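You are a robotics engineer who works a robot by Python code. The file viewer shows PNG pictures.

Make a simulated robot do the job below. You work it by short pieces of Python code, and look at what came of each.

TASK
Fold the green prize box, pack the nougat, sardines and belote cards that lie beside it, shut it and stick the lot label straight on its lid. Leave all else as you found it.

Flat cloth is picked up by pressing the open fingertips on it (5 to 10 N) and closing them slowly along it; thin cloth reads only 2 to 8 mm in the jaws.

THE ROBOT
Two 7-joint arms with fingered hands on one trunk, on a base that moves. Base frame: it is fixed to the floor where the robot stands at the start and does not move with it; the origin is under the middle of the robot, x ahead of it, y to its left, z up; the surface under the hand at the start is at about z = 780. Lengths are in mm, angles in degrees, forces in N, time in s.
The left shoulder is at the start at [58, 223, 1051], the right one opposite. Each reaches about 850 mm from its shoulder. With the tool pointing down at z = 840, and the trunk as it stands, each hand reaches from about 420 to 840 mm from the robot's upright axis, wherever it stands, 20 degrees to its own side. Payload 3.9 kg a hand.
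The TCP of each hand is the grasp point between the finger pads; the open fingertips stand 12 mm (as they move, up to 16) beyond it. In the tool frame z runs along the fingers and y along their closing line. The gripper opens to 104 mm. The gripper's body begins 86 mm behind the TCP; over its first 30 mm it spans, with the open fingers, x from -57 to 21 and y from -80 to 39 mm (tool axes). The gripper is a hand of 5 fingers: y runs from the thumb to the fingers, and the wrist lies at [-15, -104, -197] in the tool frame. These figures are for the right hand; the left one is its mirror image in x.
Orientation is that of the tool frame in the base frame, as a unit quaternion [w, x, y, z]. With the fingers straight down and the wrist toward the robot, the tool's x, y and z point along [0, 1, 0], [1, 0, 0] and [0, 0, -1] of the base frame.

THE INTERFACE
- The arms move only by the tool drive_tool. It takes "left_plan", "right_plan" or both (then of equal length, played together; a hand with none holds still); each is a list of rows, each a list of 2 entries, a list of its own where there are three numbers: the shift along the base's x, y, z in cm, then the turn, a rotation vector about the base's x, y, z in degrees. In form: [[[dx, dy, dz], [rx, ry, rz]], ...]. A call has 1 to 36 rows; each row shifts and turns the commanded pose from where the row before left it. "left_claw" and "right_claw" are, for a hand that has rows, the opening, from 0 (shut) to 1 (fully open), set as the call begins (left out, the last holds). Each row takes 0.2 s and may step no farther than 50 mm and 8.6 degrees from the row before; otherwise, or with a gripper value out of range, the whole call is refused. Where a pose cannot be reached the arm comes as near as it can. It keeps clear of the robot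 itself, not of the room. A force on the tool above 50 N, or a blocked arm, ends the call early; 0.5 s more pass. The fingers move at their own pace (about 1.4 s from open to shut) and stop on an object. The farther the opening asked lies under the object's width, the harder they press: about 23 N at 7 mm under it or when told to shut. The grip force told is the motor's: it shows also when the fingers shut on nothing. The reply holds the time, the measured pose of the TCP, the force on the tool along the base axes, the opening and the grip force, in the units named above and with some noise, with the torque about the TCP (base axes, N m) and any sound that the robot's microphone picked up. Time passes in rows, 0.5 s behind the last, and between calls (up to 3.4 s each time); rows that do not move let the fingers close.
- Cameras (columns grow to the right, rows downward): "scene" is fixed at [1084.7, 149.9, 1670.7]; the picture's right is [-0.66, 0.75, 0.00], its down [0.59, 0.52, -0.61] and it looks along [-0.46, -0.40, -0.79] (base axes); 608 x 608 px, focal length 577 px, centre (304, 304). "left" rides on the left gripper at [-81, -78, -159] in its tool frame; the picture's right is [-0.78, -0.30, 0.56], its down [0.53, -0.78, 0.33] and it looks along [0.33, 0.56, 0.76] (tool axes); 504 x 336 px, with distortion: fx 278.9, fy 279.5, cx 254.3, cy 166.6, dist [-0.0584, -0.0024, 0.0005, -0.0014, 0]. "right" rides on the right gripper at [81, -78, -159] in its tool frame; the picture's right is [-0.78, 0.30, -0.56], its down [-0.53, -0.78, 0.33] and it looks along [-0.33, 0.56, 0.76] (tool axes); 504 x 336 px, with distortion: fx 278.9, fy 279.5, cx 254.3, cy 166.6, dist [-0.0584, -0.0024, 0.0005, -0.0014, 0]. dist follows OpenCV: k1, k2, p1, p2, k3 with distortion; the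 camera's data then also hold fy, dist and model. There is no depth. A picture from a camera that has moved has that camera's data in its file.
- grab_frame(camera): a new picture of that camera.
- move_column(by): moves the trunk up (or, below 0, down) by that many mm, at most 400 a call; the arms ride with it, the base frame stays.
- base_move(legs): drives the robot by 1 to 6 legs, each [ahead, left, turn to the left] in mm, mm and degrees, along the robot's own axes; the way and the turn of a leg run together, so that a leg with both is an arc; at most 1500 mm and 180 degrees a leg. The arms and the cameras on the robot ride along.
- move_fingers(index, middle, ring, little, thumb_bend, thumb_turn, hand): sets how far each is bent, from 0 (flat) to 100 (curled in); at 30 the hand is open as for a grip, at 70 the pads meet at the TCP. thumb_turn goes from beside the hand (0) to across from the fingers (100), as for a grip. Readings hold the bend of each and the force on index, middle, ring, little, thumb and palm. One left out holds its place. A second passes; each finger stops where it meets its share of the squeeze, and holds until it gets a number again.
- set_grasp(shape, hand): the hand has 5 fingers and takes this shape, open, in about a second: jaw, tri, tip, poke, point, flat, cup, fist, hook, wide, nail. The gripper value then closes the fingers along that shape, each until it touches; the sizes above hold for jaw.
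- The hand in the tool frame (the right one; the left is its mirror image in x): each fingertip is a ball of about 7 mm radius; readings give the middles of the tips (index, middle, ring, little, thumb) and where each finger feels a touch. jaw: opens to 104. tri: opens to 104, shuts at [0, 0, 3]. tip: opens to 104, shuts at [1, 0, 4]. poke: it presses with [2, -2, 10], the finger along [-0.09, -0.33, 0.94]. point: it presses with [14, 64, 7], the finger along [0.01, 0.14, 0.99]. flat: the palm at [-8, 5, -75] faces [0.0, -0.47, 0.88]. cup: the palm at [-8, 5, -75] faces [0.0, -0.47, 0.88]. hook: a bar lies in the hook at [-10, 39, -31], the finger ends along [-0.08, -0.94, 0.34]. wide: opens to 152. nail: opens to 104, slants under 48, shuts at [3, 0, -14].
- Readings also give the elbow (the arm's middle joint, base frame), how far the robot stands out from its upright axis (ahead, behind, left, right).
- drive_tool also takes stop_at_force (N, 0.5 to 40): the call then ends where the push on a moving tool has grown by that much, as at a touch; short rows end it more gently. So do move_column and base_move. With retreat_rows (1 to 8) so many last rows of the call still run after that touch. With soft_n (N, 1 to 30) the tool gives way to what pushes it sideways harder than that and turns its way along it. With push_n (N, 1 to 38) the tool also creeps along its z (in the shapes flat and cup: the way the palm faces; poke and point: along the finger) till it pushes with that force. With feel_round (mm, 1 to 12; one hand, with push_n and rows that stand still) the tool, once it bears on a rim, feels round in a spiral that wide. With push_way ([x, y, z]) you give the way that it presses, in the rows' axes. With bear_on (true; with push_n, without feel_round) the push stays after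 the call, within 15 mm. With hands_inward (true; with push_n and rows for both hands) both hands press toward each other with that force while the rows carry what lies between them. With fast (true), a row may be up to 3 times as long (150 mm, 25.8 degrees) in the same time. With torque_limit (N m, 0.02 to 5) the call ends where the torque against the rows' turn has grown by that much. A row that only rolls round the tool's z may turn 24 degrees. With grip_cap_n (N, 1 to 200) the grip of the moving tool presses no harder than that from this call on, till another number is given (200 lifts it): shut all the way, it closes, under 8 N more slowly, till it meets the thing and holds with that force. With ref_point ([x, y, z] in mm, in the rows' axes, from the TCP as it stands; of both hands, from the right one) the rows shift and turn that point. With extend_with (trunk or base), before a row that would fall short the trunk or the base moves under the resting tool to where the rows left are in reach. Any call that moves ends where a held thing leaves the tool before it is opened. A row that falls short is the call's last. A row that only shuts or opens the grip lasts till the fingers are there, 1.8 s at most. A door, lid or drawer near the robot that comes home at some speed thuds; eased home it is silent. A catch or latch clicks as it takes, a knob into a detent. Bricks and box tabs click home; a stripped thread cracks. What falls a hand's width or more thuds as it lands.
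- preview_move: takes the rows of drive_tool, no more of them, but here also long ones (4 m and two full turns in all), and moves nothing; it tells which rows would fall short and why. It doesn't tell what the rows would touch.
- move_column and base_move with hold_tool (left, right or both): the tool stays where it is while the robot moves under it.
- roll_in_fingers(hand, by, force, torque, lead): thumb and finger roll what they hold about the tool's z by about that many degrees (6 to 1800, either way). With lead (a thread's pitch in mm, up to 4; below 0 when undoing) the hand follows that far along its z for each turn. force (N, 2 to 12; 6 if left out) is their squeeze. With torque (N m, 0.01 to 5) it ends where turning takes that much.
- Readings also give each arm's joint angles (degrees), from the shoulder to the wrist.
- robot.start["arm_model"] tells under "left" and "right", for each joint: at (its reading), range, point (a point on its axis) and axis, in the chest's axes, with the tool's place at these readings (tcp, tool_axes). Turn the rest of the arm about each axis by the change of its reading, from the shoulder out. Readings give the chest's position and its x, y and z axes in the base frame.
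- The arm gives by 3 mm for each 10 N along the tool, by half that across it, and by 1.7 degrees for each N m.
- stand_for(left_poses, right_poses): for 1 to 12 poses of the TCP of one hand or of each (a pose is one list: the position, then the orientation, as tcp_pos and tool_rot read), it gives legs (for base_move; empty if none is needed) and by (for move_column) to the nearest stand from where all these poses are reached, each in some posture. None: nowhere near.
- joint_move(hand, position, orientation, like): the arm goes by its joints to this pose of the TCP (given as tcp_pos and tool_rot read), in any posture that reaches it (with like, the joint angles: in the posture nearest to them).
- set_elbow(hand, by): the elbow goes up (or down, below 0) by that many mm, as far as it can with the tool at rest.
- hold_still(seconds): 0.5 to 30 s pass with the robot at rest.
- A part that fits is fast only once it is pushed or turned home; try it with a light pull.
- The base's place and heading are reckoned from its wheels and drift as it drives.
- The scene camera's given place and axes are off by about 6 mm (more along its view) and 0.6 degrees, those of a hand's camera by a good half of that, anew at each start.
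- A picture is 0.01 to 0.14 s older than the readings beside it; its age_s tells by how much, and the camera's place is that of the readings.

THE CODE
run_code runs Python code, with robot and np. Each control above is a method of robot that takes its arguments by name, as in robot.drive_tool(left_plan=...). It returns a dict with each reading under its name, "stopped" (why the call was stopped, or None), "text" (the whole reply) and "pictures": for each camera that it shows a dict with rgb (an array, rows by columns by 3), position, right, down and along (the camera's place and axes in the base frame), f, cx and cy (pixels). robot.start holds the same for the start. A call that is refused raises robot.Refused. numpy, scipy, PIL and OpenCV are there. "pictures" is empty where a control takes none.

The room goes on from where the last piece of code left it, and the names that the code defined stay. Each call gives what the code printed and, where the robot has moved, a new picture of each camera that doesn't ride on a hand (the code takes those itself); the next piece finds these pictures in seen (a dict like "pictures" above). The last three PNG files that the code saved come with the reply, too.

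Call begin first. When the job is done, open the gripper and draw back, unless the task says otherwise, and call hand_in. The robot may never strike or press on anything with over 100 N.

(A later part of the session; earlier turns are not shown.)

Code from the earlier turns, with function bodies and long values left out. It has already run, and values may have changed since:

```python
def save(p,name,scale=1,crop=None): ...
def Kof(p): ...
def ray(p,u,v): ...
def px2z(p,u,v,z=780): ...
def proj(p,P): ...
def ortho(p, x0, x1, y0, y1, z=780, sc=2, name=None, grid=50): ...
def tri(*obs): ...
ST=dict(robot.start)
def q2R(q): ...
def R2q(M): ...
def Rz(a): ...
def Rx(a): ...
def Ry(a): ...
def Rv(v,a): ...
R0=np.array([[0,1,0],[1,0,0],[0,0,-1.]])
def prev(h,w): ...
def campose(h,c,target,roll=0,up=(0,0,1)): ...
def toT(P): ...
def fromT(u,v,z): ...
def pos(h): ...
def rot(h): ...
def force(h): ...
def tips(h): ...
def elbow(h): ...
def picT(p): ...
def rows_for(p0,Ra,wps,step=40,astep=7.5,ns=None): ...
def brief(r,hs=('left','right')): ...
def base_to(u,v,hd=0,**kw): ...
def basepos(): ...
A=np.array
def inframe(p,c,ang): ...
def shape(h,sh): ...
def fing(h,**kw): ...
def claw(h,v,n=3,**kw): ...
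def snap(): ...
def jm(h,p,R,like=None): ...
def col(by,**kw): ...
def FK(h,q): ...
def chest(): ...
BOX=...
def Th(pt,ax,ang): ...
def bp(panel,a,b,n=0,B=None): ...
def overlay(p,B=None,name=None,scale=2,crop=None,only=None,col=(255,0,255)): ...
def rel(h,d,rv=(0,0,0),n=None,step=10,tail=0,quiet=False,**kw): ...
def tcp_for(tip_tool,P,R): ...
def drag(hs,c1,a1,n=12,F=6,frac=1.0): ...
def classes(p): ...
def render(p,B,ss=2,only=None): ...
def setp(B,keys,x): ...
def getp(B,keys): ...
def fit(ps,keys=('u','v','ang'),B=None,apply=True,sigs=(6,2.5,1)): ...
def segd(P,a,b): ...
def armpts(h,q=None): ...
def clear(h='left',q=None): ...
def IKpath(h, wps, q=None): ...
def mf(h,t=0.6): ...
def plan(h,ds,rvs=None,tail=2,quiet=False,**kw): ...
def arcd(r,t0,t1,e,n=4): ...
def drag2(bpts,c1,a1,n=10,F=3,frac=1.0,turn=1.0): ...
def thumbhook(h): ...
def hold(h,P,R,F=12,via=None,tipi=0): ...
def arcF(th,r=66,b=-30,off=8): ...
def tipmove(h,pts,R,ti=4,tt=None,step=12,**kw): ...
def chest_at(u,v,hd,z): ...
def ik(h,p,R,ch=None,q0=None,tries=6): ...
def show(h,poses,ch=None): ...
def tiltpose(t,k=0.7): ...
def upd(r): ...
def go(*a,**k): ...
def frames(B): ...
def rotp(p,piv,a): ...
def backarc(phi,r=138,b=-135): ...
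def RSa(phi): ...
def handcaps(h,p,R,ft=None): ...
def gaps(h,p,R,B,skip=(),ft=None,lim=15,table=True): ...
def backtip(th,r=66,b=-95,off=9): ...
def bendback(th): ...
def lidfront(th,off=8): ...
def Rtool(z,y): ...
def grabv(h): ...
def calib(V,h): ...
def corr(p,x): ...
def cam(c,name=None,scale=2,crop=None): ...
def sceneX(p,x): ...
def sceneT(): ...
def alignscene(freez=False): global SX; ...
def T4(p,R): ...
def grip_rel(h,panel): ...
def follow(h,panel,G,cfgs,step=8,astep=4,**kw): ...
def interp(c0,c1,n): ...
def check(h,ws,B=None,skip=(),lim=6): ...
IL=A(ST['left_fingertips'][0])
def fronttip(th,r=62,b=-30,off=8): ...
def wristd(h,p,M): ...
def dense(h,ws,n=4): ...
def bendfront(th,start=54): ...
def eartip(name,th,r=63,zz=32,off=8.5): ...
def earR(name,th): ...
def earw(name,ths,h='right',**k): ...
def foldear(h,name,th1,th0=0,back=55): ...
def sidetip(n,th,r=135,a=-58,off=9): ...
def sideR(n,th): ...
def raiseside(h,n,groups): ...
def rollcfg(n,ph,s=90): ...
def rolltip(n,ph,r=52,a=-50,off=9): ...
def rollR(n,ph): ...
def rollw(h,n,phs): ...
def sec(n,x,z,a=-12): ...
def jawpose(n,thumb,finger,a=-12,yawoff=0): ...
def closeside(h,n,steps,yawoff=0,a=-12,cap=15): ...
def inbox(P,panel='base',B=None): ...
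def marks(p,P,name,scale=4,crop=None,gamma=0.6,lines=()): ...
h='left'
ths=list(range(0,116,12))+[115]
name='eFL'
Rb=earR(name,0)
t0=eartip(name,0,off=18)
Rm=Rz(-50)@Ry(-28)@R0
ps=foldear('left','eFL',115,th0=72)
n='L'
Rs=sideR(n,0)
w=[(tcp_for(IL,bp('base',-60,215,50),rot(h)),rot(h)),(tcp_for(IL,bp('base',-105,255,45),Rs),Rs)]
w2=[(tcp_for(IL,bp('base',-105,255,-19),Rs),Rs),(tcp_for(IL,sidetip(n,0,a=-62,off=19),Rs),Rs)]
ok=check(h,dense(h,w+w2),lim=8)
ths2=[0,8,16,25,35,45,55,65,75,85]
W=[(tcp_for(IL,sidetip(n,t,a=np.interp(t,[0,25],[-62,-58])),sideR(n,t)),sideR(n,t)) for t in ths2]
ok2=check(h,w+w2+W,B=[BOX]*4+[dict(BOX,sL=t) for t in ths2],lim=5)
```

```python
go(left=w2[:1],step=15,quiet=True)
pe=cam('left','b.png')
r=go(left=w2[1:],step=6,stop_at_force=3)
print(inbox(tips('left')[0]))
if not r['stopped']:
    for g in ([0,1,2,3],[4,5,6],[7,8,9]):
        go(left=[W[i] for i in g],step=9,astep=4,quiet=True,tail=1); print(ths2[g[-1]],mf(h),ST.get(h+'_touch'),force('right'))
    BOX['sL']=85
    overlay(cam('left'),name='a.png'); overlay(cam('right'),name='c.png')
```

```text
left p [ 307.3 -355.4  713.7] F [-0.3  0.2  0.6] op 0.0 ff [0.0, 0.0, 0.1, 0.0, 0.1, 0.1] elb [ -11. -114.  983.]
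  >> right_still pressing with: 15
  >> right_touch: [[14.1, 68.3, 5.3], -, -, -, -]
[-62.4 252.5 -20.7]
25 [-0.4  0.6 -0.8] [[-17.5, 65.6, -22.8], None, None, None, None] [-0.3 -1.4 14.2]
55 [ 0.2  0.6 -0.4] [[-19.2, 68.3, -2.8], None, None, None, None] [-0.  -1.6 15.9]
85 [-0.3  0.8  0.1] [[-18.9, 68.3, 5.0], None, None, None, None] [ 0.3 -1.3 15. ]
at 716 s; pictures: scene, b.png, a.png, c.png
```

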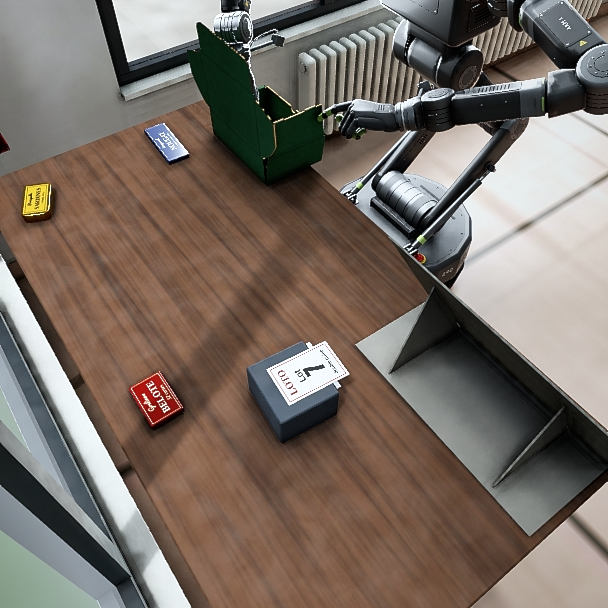

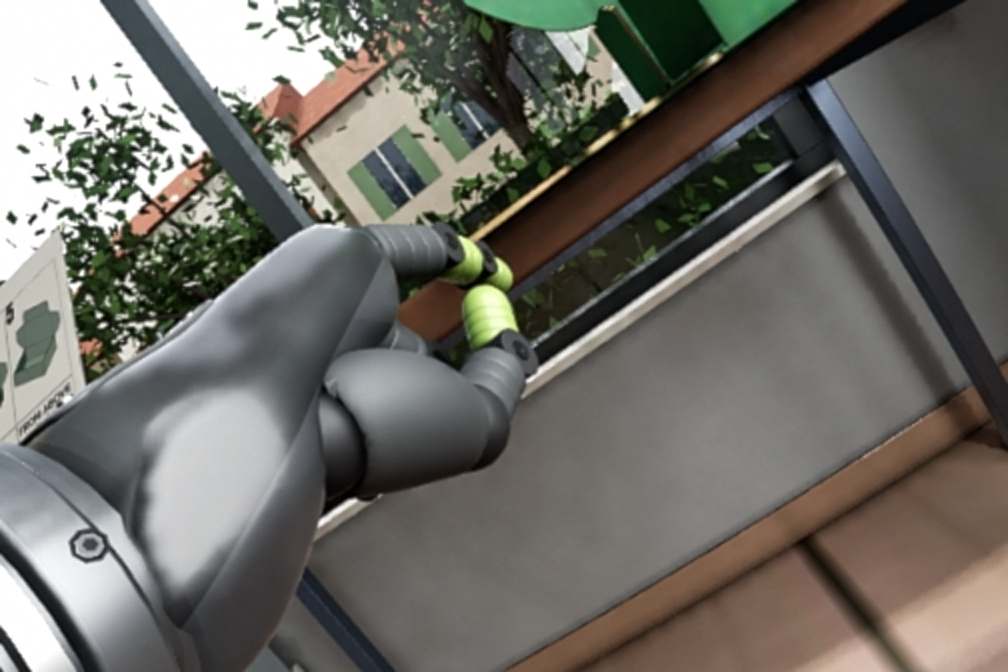

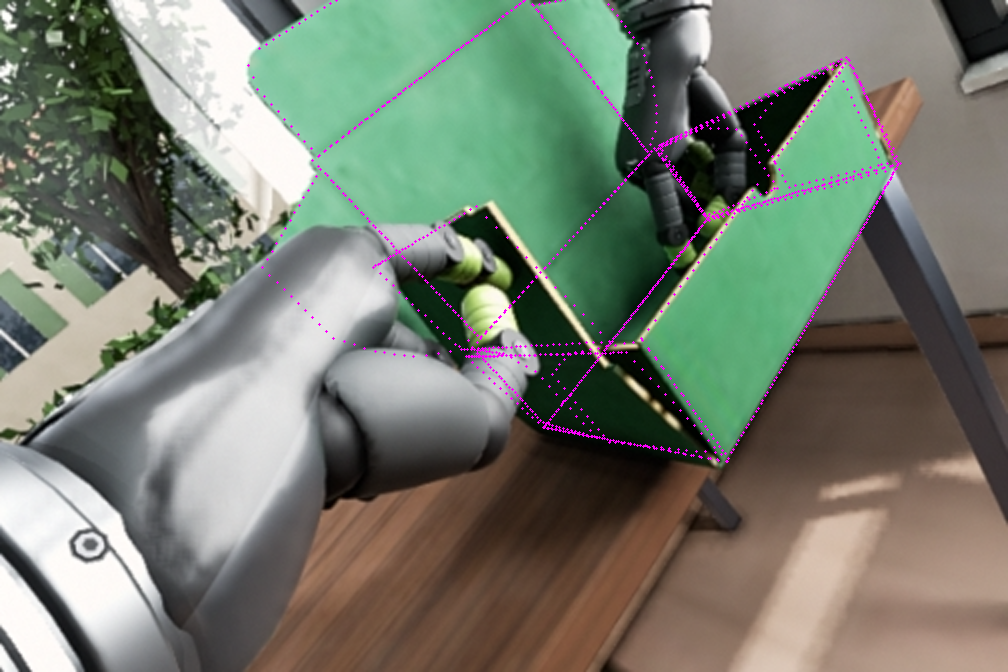

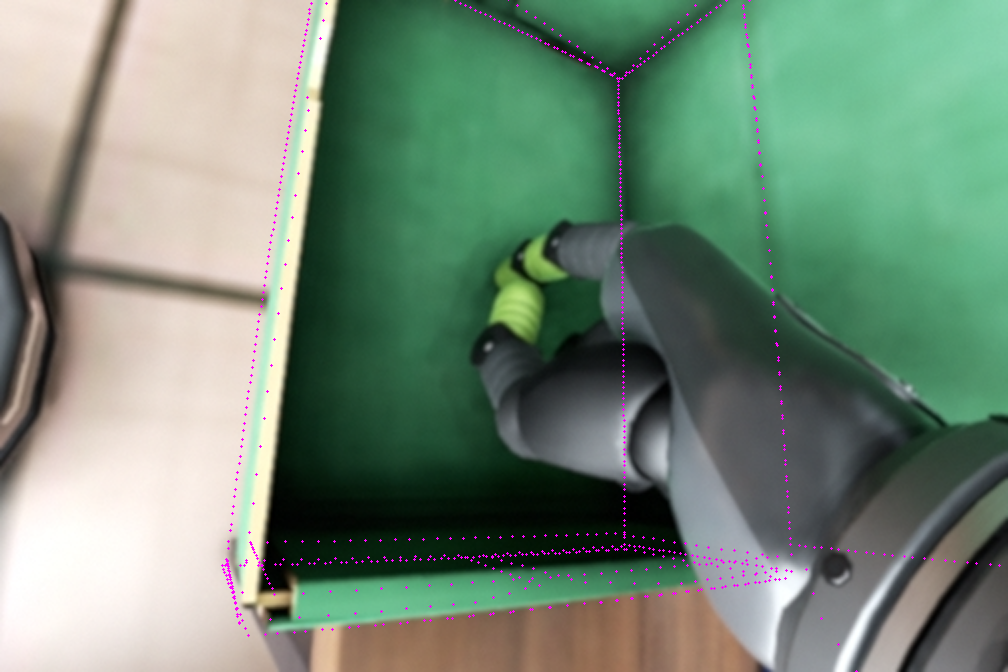

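```python
BOX.update(eFL=90,eBL=90)
phs=[0,10,20,30,42,54,66,78,88,98,108]
WR=rollw(h,n,phs)
ok=check(h,WR,B=[dict(BOX,**rollcfg(n,p)) for p in phs],lim=6,skip=('r2L',))
for p_ in (60,90,110): print(p_,[g for g in gaps('right',pos('right'),rot('right'),dict(BOX,**rollcfg(n,p_)),lim=45,table=False) if g[0]=='r2L'])
def hh(pL,RL,pR,RR,ftL=None,ftR=None):
    cl=handcaps('left',A(pL,float),RL,ftL); cr=handcaps('right',A(pR,float),RR,ftR)
    return min((round(segd(np.linspace(a,b,8),c,d+1e-6)-r-s),n1,n2) for n1,a,b,r in cl for n2,c,d,s in cr)
print([hh(*x,pos('right'),rot('right')) for x in WR[-3:]])
if ok:
    for g in ([0,1,2,3],[4,5,6],[7,8,9,10]):
        go(left=[WR[i] for i in g],step=7,astep=4,quiet=True,tail=1); print(phs[g[-1]],mf(h),ST.get(h+'_touch'),force('right'))
        overlay(cam('left'),dict(BOX,**rollcfg(n,phs[g[-1]])),name='r%d.png'%g[0])
```

```text
left every row is in reach
60 []
90 []
110 []
[(85, 'f0b', 'f0a'), (80, 'f0b', 'f0a'), (78, 'f0b', 'f0a')]
30 [-0.2  1.9  0.3] [[-18.1, 67.3, 5.2], None, None, None, None] [-0.5 -1.4 14.2]
66 [-0.7  0.2  1.3] [[-16.1, 67.1, 5.9], None, None, None, None] [ 0.  -0.1 15.1]
108 [0.8 0.1 1.7] [[-13.8, 60.9, 5.3], None, None, None, None] [-0.6 -0.4 16.1]
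at 725 s; pictures: scene, r0.png, r4.png, r7.png
```

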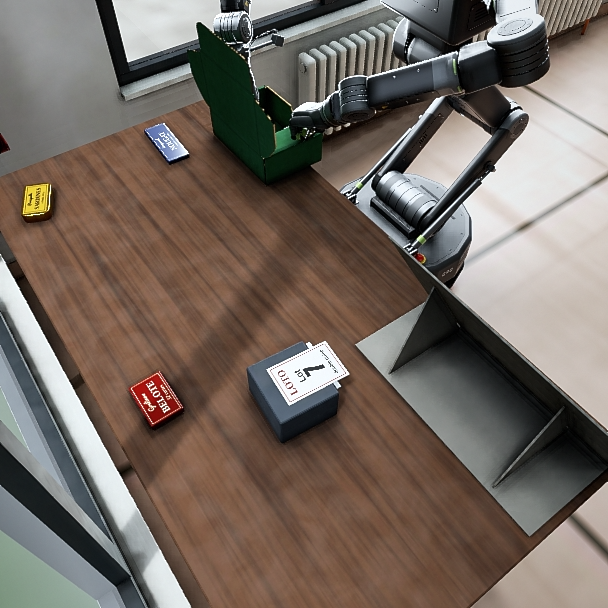

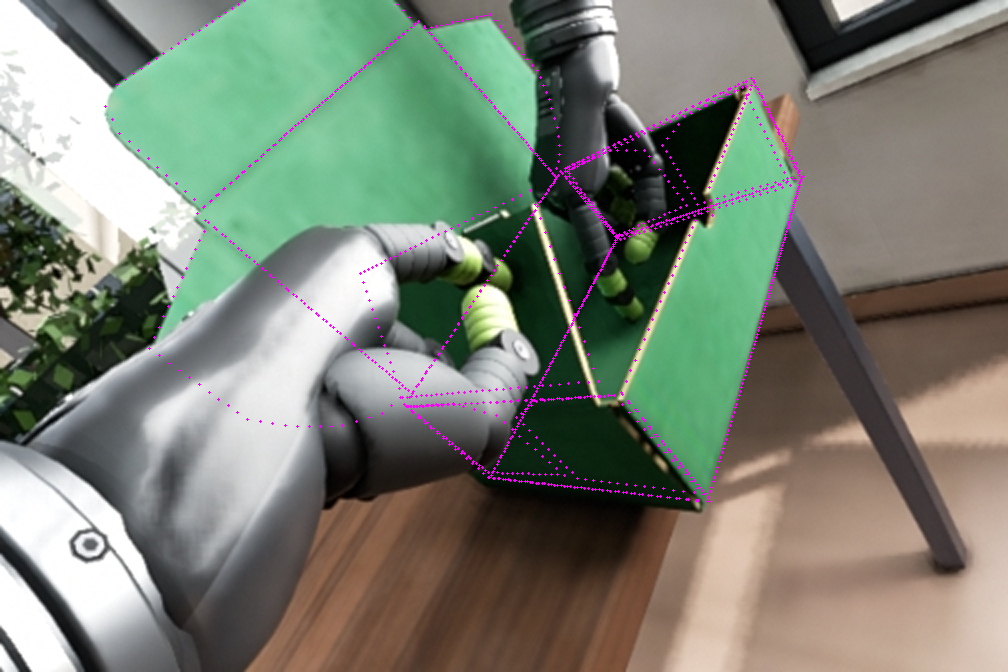

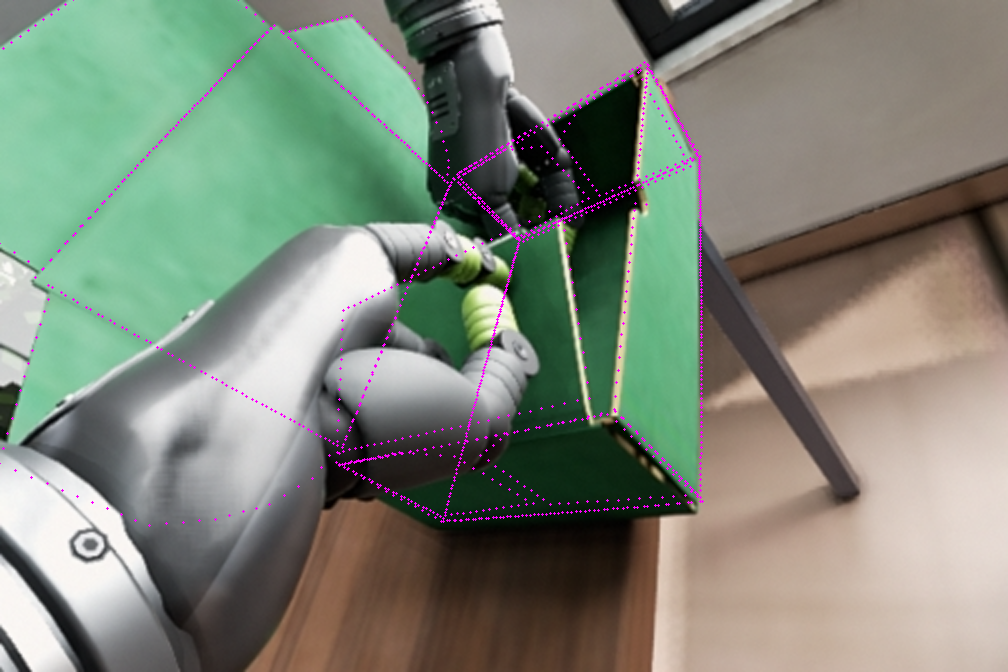

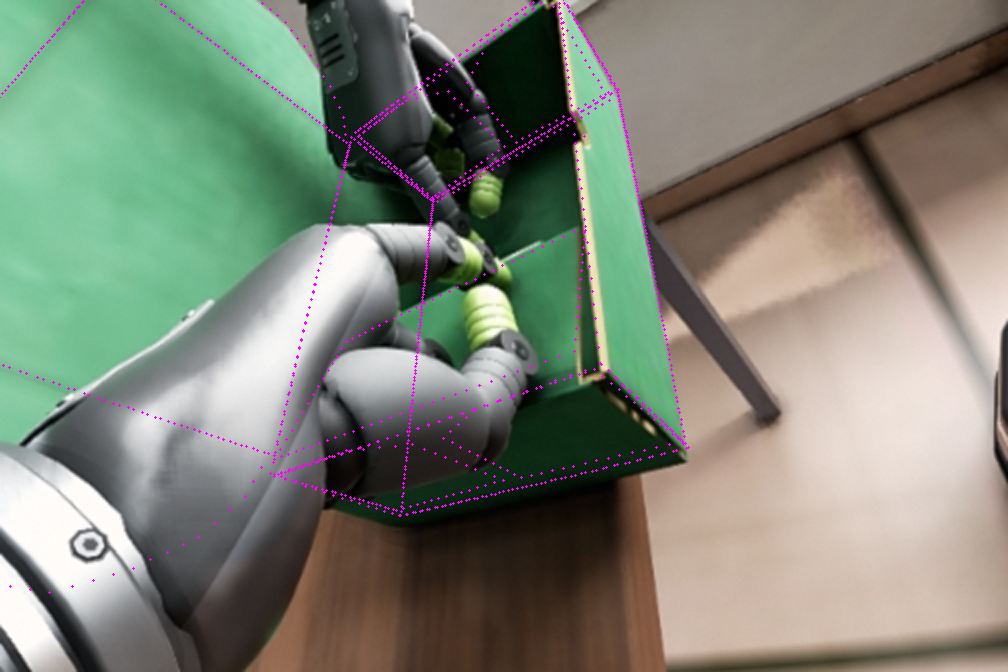

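```python
Wb=rollw(h,n,[88,66,42,20,0])
Rr=rollR(n,0)
Wb+=[(tcp_for(IL,sidetip(n,t,a=-50),Rr),Rr) for t in (75,62)]+[(tcp_for(IL,bp('base',-45,240,125),Rr),Rr)]
if check(h,Wb,skip=('r2L','r1L','sL')):
    go(left=Wb,step=12,astep=5,tail=1)
ps=[cam('left'),cam('right')]
BOX.update(sL=65,r1L=25,r2L=25)
sc=sceneT()
Bn=fit([ps[0],sc],keys=('sL','r1L','r2L'))
overlay(ps[0],name='a.png'); overlay(sc,name='b.png',scale=4,crop=(170,10,400,220))
```

```text
left every row is in reach
left p [ 337.6 -343.1  868.2] F [ 1.  -0.1  0.3] op 0.0 ff [0.1, 0.1, 0.0, 0.0, 0.1, 0.1] elb [ -30.  -79. 1123.]
  >> right_still pressing with: 15
  >> right_touch: [[14.6, 68.4, 4.8], -, -, -, -]
fit {'sL': 65.9, 'r1L': 40.1, 'r2L': 24.1}
at 731 s; pictures: scene, a.png, b.png
```

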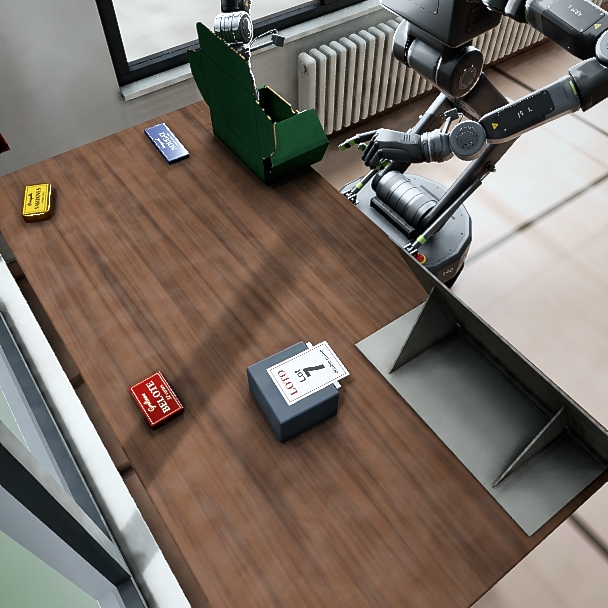

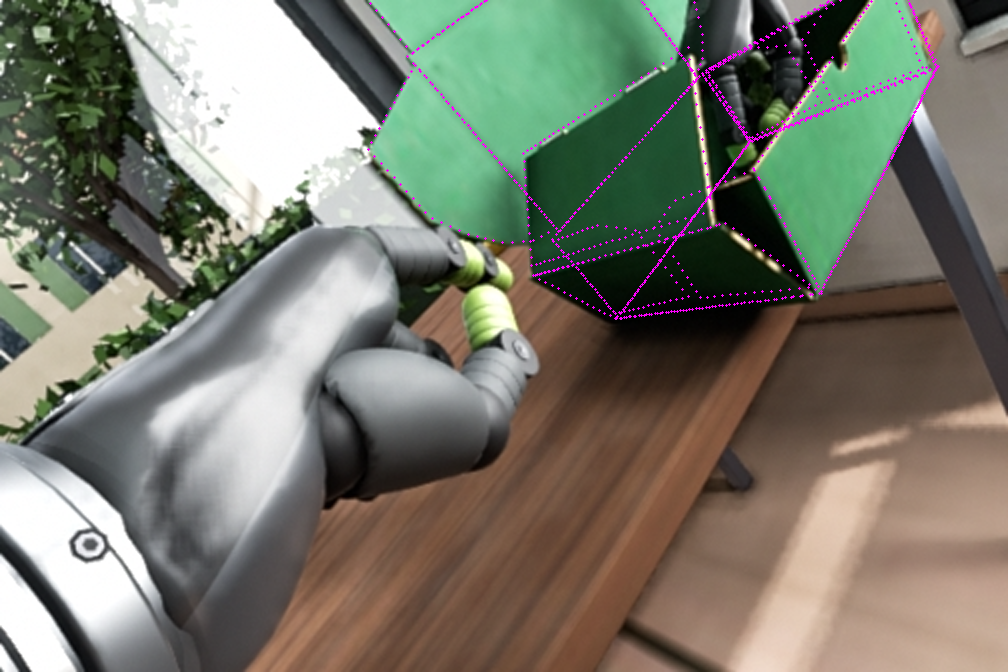

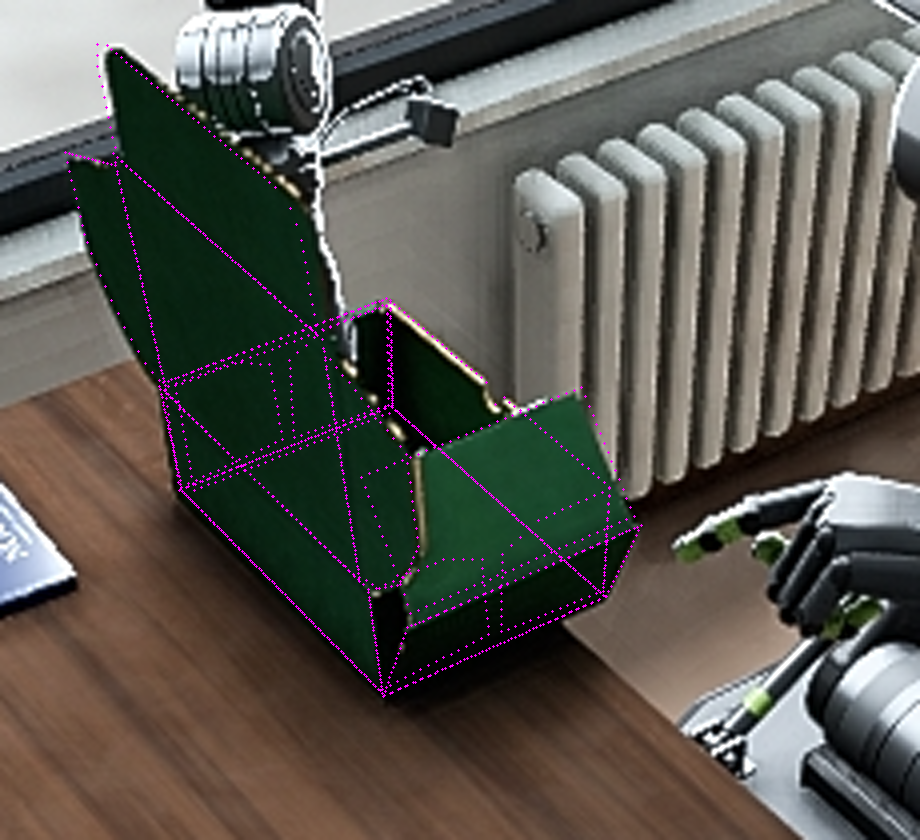

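```python
shape('left','jaw'); claw('left',0.7,n=4)
J=[jawpose(n,*x)[:2] for x in (((-85,85),(-13,135)),((-55,74),(17,124)),((-30,58),(42,108)),((-11,47),(61,97)))]
J0=[(J[0][0]+A([-10,40,10]),J[0][1])]
ok=check(h,dense(h,J0+J[:1]),lim=8)
ok2=check(h,J0+J,skip=('r2L','r1L','sL'),lim=10)
print([wristd(h,*x) for x in J0+J],[hh(*x,pos('right'),rot('right')) for x in J[-2:]])
if ok and ok2:
    go(left=J0+J[:1],step=20)
    overlay(cam('left'),name='a.png')
    go(left=J[1:],step=7,astep=3,tail=1)
    overlay(cam('left'),dict(BOX,**rollcfg(n,82)),name='b.png'); print(clear())
```

```text
left every row is in reach
  wp 4 [('eFL', 'th_b', 5)]
left every row is in reach
[529, 529, 525, 525, 525] [(93, 'f1b', 'f0a'), (71, 'f1b', 'f0a')]
left p [ 396.2 -456.4  894.4] F [-0.1  0.3 -1.3] op 72.8 ff [0.1, 0.0, 0.0, 0.0, 0.0, 0.0] elb [ 151. -173. 1126.]
  >> right_still pressing with: 15
  >> right_touch: [[13.4, 69.2, 4.5], -, -, -, -]
left p [ 397.9 -531.1  858.1] F [-0.1  0.5  1.2] op 73.2 ff [0.0, 0.4, 0.0, 0.1, 1.0, 0.0] elb [ 180. -208. 1104.]
  >> right_still pressing with: 15
  >> right_touch: [[12.9, 69.3, 4.4], -, -, -, -]
311
at 739 s; pictures: scene, a.png, b.png
```

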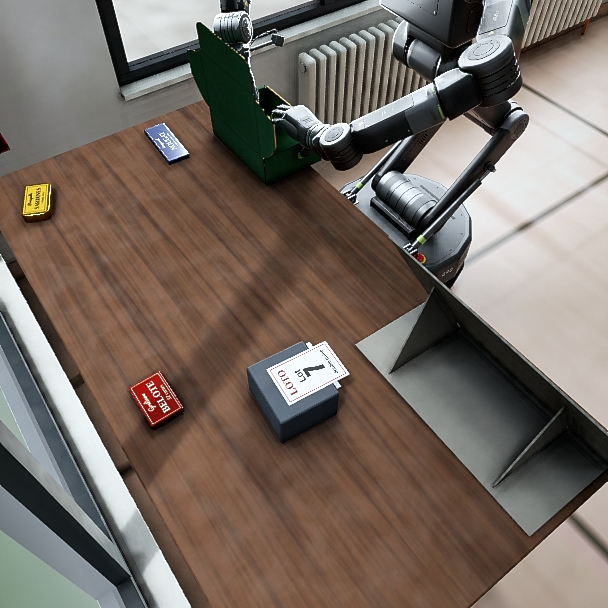

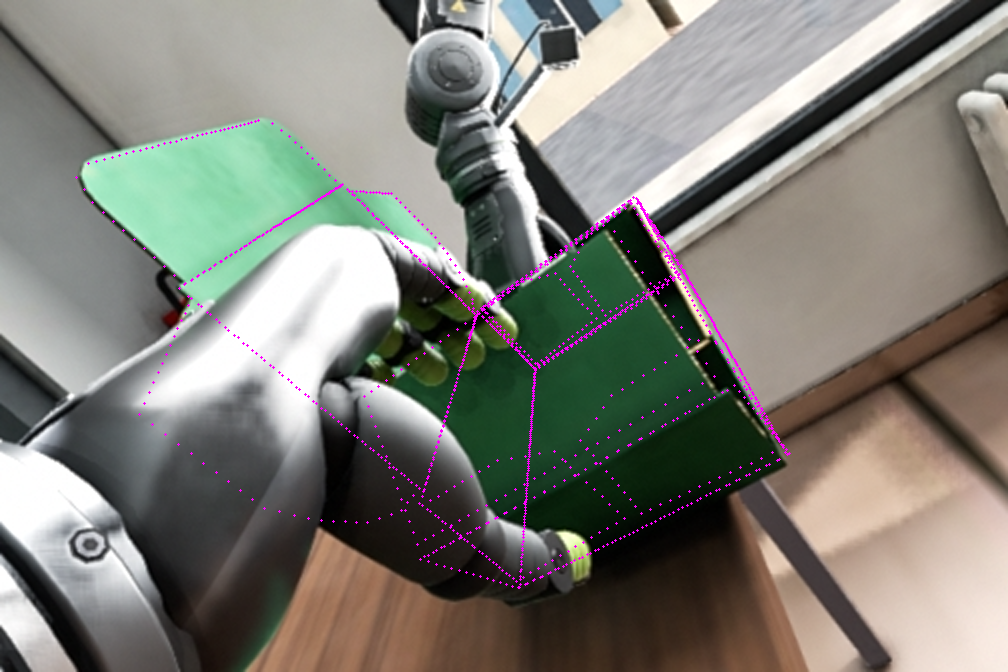

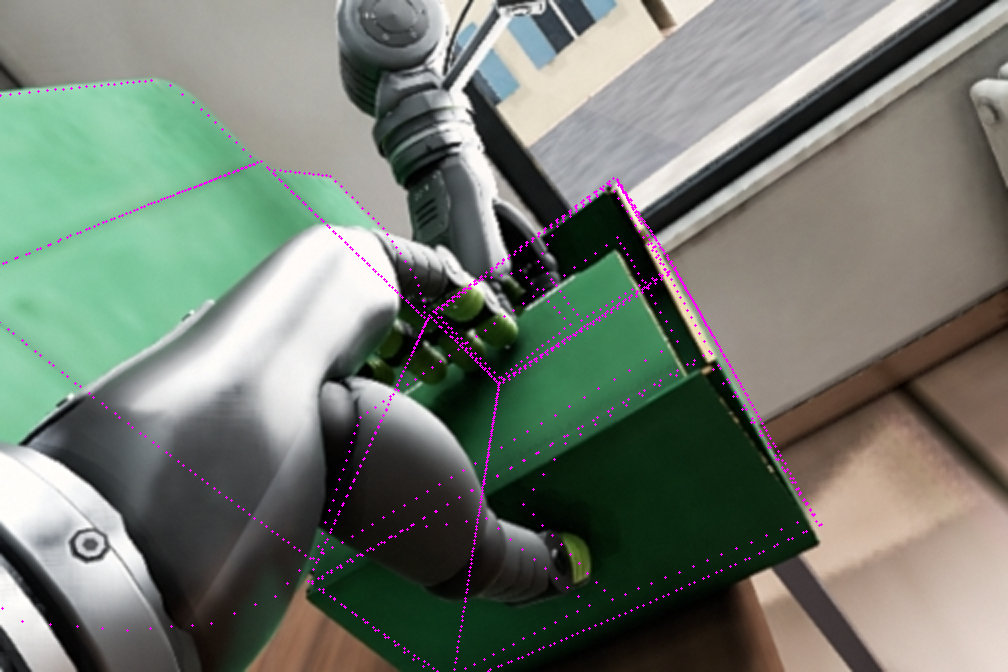

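```python
steps=[((-11,46),(56,80)),((-11,43),(53,65)),((-11,39),(50,51)),((-11,31),(47,36)),((-11,22),(44,24)),((-11,16),(39,15))]
JJ=[jawpose(n,*x)[:2] for x in steps]
print([hh(*x,pos('right'),rot('right')) for x in JJ])
if check(h,JJ,skip=('r2L','r1L','sL','eFL','eBL'),lim=10):
    r=closeside('left','L',steps,cap=15)
    print([inbox(t) for t in tips('left')],ST.get('left_touch'))
    cam('left','a.png'); marks(cam('right'),[],'b.png',2,gamma=0.6)
```

```text
[(68, 'f1b', 'f0a'), (62, 'f2b', 'f0a'), (59, 'f2b', 'f0a'), (59, 'f1b', 'f0a'), (55, 'f1a', 'f0a'), (53, 'f1a', 'f0a')]
  wp 5 [('base', 'f0b', 6)]
left every row is in reach
(56, 80) op 55.9 F [-0.1  2.  -0.1] [0.8, 0.2, 0.0, 0.0, 2.5, 0.1] []
(53, 65) op 53.7 F [0.2 1.3 0.7] [1.3, 0.0, 0.3, 0.0, 1.0, 0.0] []
(50, 51) op 45.5 F [-0.2 -0.1  2.2] [1.3, 0.3, 0.3, 0.0, 0.3, 0.0] []
(47, 36) op 41.5 F [ 0.6 -1.3  2.5] [2.0, 0.0, 0.0, 0.0, 0.2, 0.0] []
(44, 24) op 37.8 F [ 0.4 -0.   2.8] [1.4, 0.0, 0.1, 0.0, 1.0, 0.0] []
(39, 15) op 34.0 F [-1.3  0.6  1.8] [1.0, 0.1, 0.1, 0.1, 1.6, 0.0] []
[array([-17.7,  84.5,  14.7]), array([-0.5, 82.8, 14.3]), array([15.1, 81.4, 18.1]), array([32.5, 85.6, 30. ]), array([-10.9, 133.1,  16.3])] [[-5.2, 16.7, 6.1], None, None, None, [1.8, -19.6, 3.5]]
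at 750 s; pictures: scene, a.png, b.png
```

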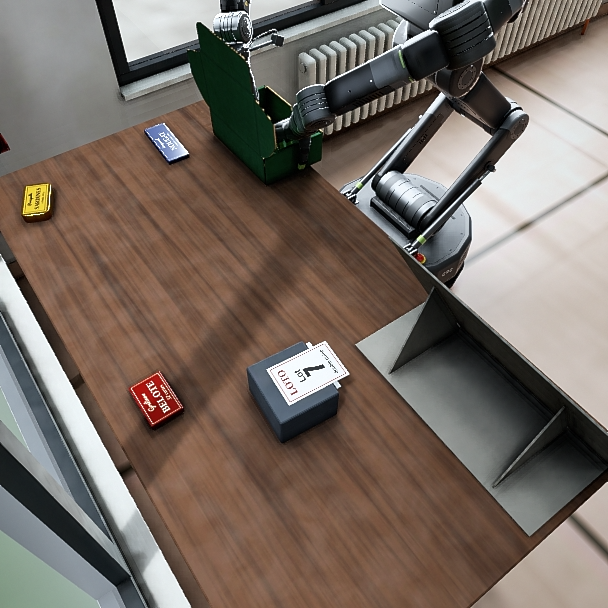

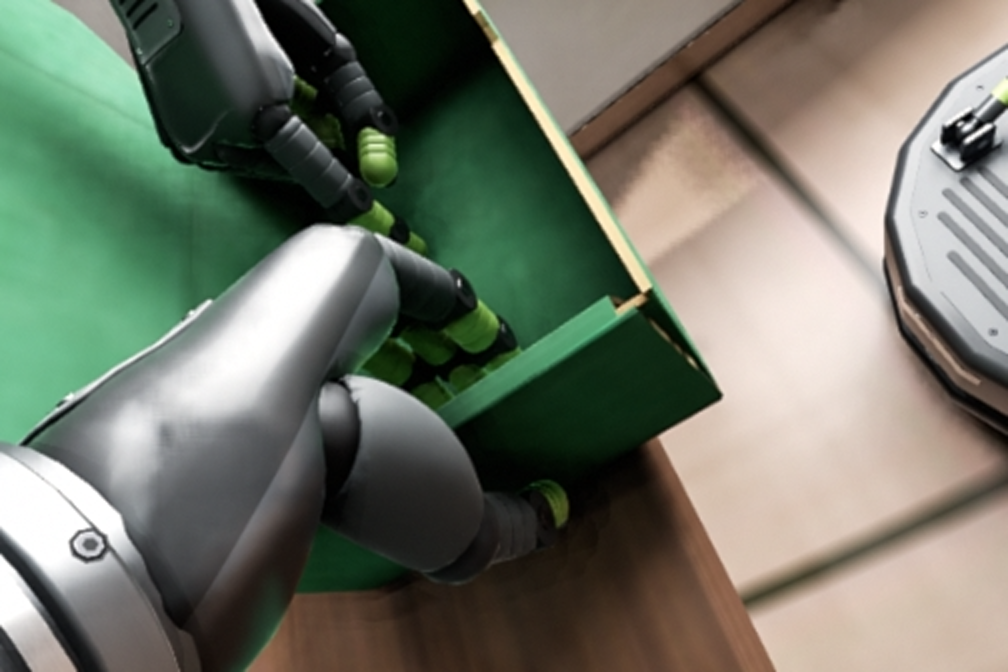

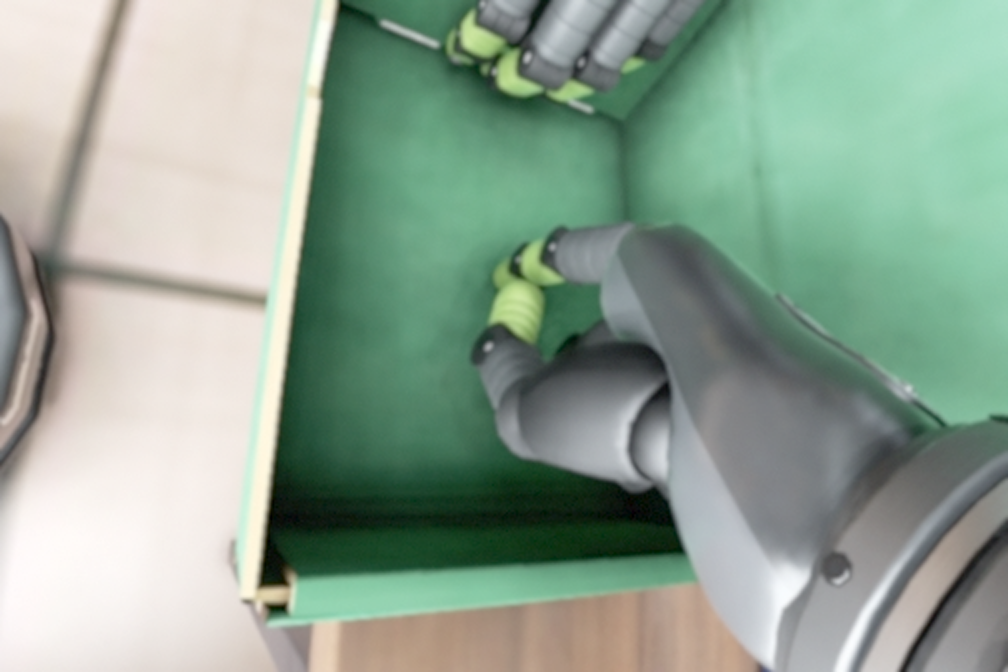

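```python
for s in [((-13,14),(32,12)),((-13,13),(25,14)),((-13,13),(19,16)),((-13,13),(15,15)),((-12,13),(11,14))]:
    r=closeside('left','L',[s],cap=25)
print([inbox(t) for t in tips('left')],ST.get('left_touch'))
cam('left','a.png'); marks(cam('right'),[],'b.png',2,gamma=0.6)
```

```text
(32, 12) op 29.9 F [ 1.2 -1.5  2.1] [1.9, 0.7, 0.0, 0.0, 0.8, 0.0] []
(25, 14) op 26.3 F [-3.2 -1.7 -0.3] [3.1, 1.3, 0.3, 0.0, 3.1, 0.0] []
(19, 16) op 14.0 F [ 1.  -1.4  0.4] [0.6, 0.0, 0.0, 0.7, 0.1, 0.0] []
(15, 15) op 14.1 F [-0.4  0.5  0.5] [0.0, 0.0, 0.0, 0.0, 0.0, 0.1] []
(11, 14) op 11.3 F [ 0.4  1.4 -0.7] [5.6, 2.2, 1.7, 1.0, 11.7, 0.0] []
[array([-17.4, 110.5,  14.3]), array([ -0.2, 108.8,  14.4]), array([ 15.6, 110.1,  17.7]), array([ 31.6, 109.9,  29.7]), array([-11.7, 130.8,  14.2])] [[-6.1, 6.3, 2.8], [10.9, 5.6, 2.3], [27.3, 5.6, 0.6], [43.3, 6.0, -12.2], [-0.6, -5.3, 2.1]]
at 758 s; pictures: scene, a.png, b.png
```

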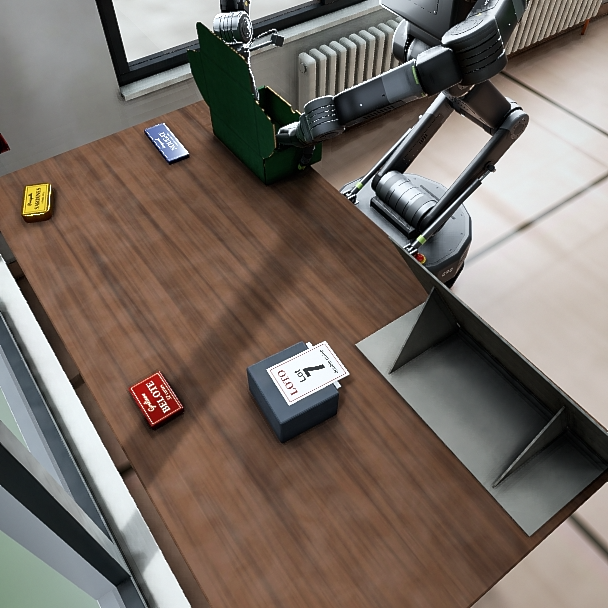

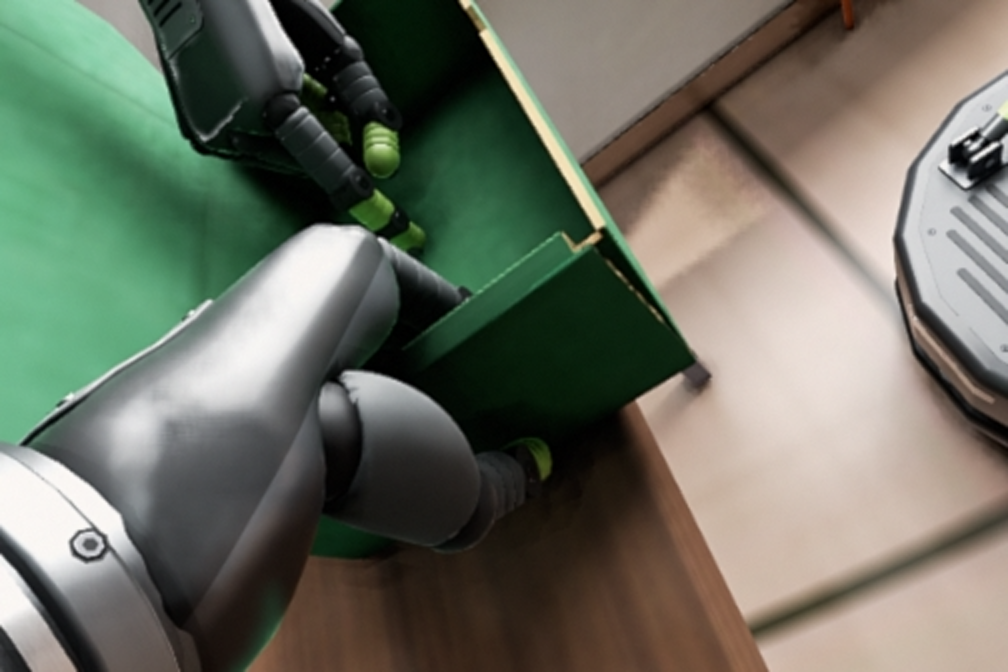

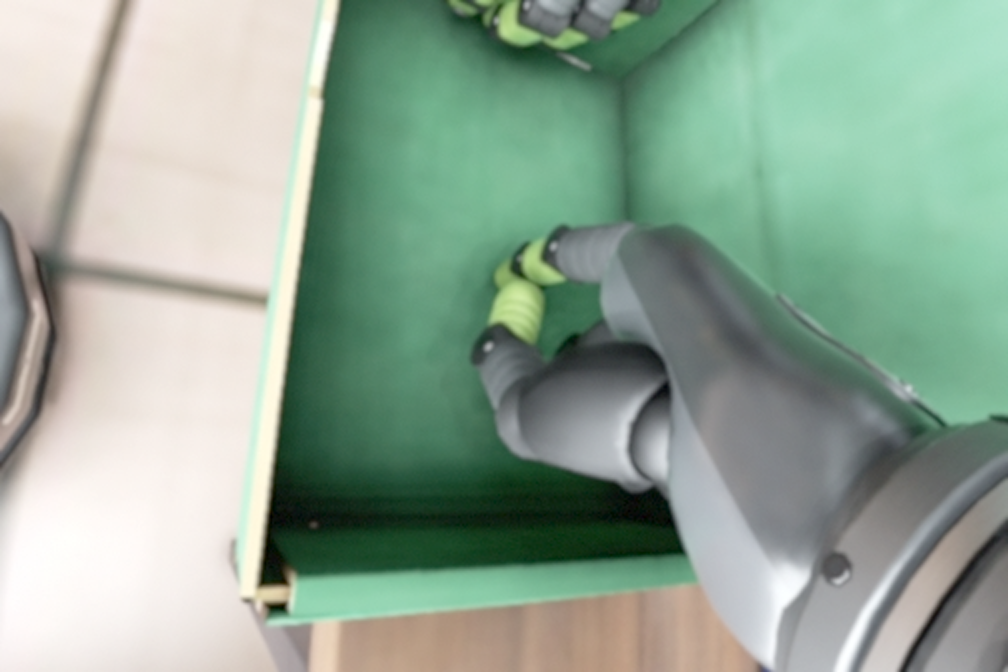

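```python
r=rel('left',[0,0,-3.5],n=5,tail=3)
print([inbox(t) for t in tips('left')])
marks(cam('right'),[],'b.png',4,(180,0,380,110),gamma=0.6)
```

```text
left p [ 396.4 -509.4  796.5] F [-1.2  3.7  7.7] op 10.9 ff [3.8, 0.9, 1.6, 1.0, 11.2, 0.0] elb [ 200. -237. 1140.]
  >> right_still pressing with: 15
  >> right_touch: [[14.0, 68.9, 5.2], -, -, -, -]
[array([-18.5, 109.5,  13.1]), array([ -1.8, 107.5,  12.9]), array([ 14. , 108.8,  16.2]), array([ 29.5, 110. ,  27.4]), array([-12.8, 130.7,  12.9])]
at 760 s; pictures: scene, b.png
```

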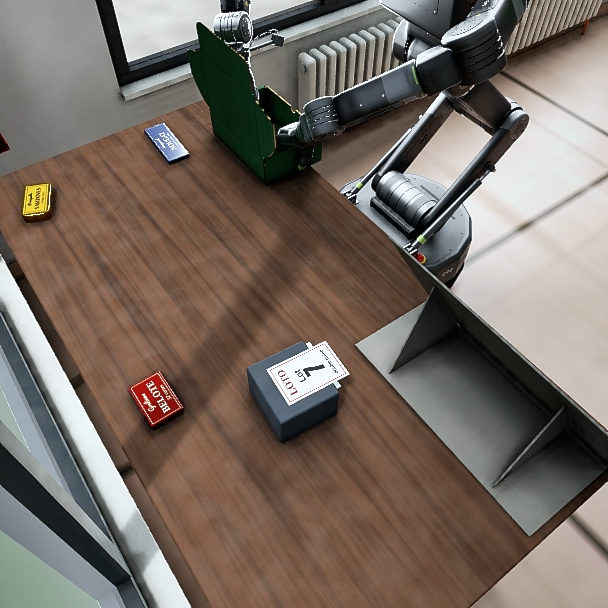

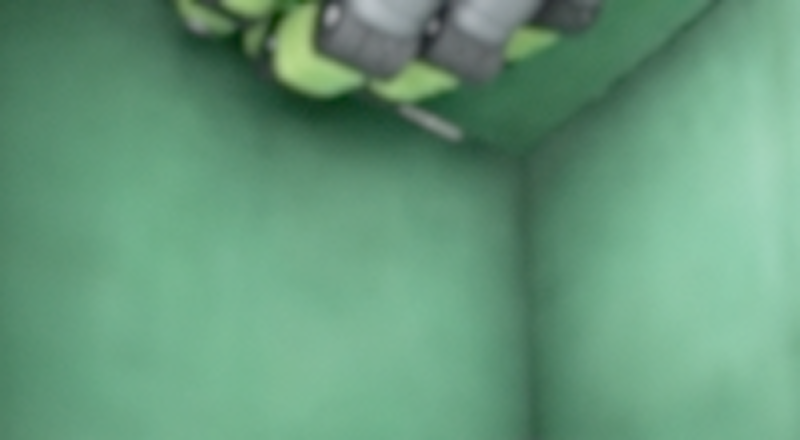

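```python
r=claw('left',0.16,n=5); brief(r,['left'])
marks(cam('right'),[],'a.png',4,(180,0,380,110),gamma=0.6)
r=claw('left',0.35,n=5); brief(r,['left'])
r=rel('left',[0,0,50],step=12)
marks(cam('right'),[bp('base',a,b,1) for a in (-58,-26,26,58) for b in (114,)],'b.png',4,(160,0,380,110),gamma=0.6)
cam('left','c.png')
```

```text
left p [ 396.2 -508.9  798.4] F [ 1.  -0.5  0.4] op 17.7 ff [0.0, 0.0, 0.0, 0.0, 0.0, 0.0] elb [ 199. -237. 1138.]
  >> right_still pressing with: 15
  >> right_touch: [[12.7, 68.9, 4.8], -, -, -, -]
left p [ 396.2 -508.9  798.4] F [-0.2 -0.6  0.6] op 36.9 ff [0.0, 0.0, 0.0, 0.0, 0.0, 0.0] elb [ 199. -237. 1138.]
  >> right_still pressing with: 15
  >> right_touch: [[12.5, 68.8, 4.8], -, -, -, -]
left p [ 396.1 -508.   843.7] F [-0.7  0.   0.4] op 37.0 ff [0.1, 0.1, 0.1, 0.0, 0.0, 0.1] elb [ 192. -233. 1166.]
  >> right_still pressing with: 15
  >> right_touch: [[13.2, 67.5, 4.6], -, -, -, -]
at 766 s; pictures: scene, a.png, b.png, c.png
```

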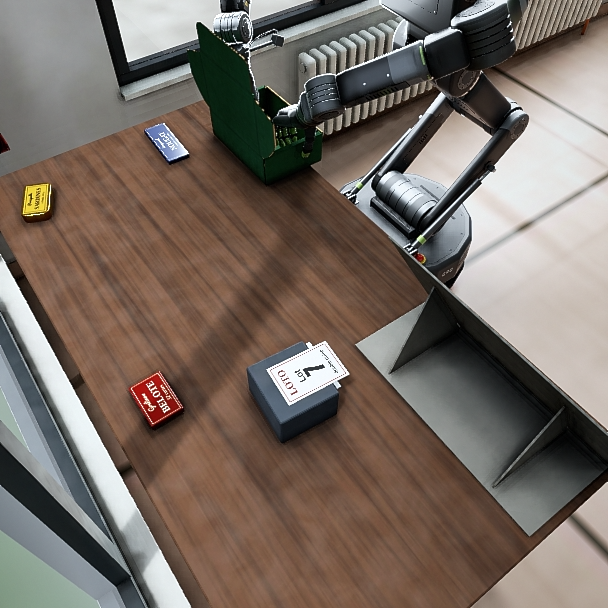

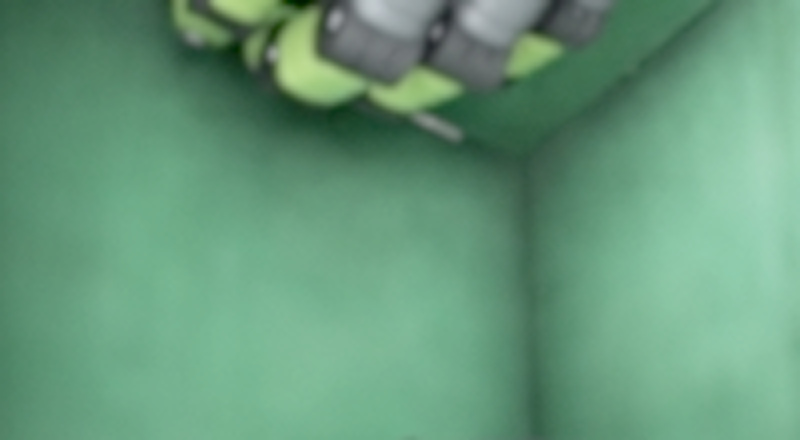

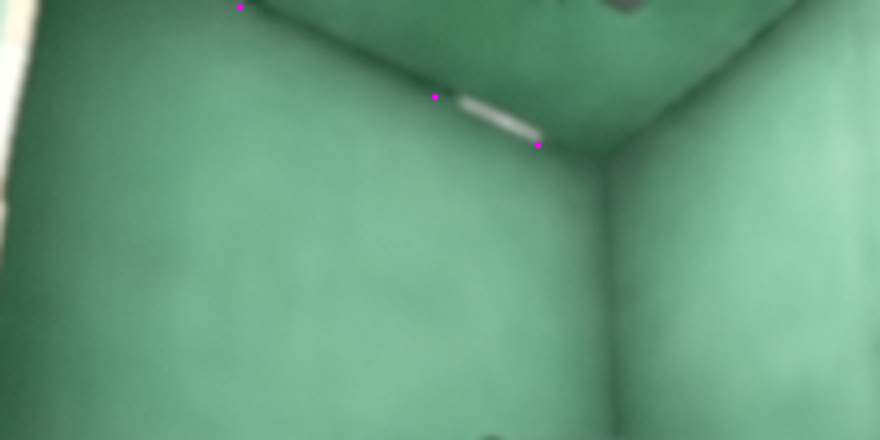

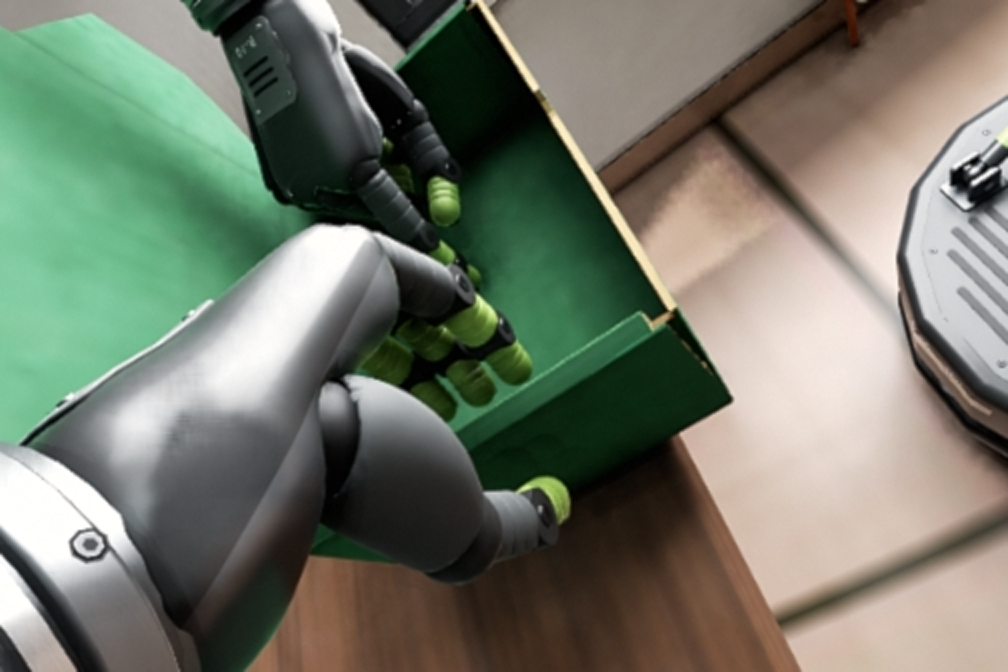

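```python
BOX.update(sL=90,r1L=90,r2L=90)
M=Rz(BOX['ang']-90)@R0
tt=A(ST['left_fingertips'][1]); print(ST['left_fingertips'])
P=bp('base',0,118,100)
go(left=[(pos('left')+A([0,0,35]),M),(tcp_for(tt,P,M),M)],step=12,quiet=True,tail=1)
r=rel('left',[0,0,-25],step=2,stop_at_force=2)
print([inbox(t) for t in tips('left')],ST.get('left_touch'))
r=rel('left',[0,0,0],n=10,push_n=12,push_way=[0,0,-1])
print([inbox(t) for t in tips('left')],ST.get('left_touch'))
marks(cam('right'),[],'b.png',4,(160,0,380,110),gamma=0.6)
cam('left','c.png')
```

```text
[[-6.3, 25.5, 4.2], [11.3, 25.5, 3.2], [27.9, 26.4, 0.1], [41.8, 27.6, -12.0], [0.4, -25.9, 3.6]]
left p [ 398.3 -487.9  872.7] F [-0.2 -1.3  0.9] op 36.9 ff [0.1, 1.2, 0.1, 0.0, 0.0, 0.1] elb [ 182. -223. 1192.]
STOPPED: stopped in row 9 (left hand): the force on the tool changed by as much as was asked; the commanded pose now lies on the row's line, as far along as the tool got
  >> right_still pressing with: 15
  >> right_touch: [[13.2, 69.0, 4.6], -, -, -, -]
  >> stopped in row 9 (left hand): the force on the tool changed by as much as was asked; the commanded pose now lies on the row's line, as far along as the tool got
[array([-17.3, 115.9,  87.4]), array([ -0.5, 116.6,  88. ]), array([ 16.9, 115.1,  91.6]), array([ 30.8, 113.9, 103.7]), array([-10.8, 167.3,  88.2])] [None, [8.0, 24.1, 11.8], None, None, None]
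left p [ 399.1 -490.   869.4] F [-0.9 -2.1 11.9] op 38.0 ff [0.2, 11.9, 0.1, 0.0, 0.0, 0.0] elb [ 185. -221. 1185.]
  >> right_still pressing with: 15
  >> right_touch: [[13.8, 67.5, 4.6], -, -, -, -]
[array([-16.1, 114. ,  85.3]), array([  0.4, 114.4,  85.1]), array([ 17.7, 112.9,  88.9]), array([ 31.5, 111.9, 101.2]), array([ -9.9, 165.1,  84.5])] [None, [11.1, 22.3, 8.5], None, None, None]
at 773 s; pictures: scene, b.png, c.png
```

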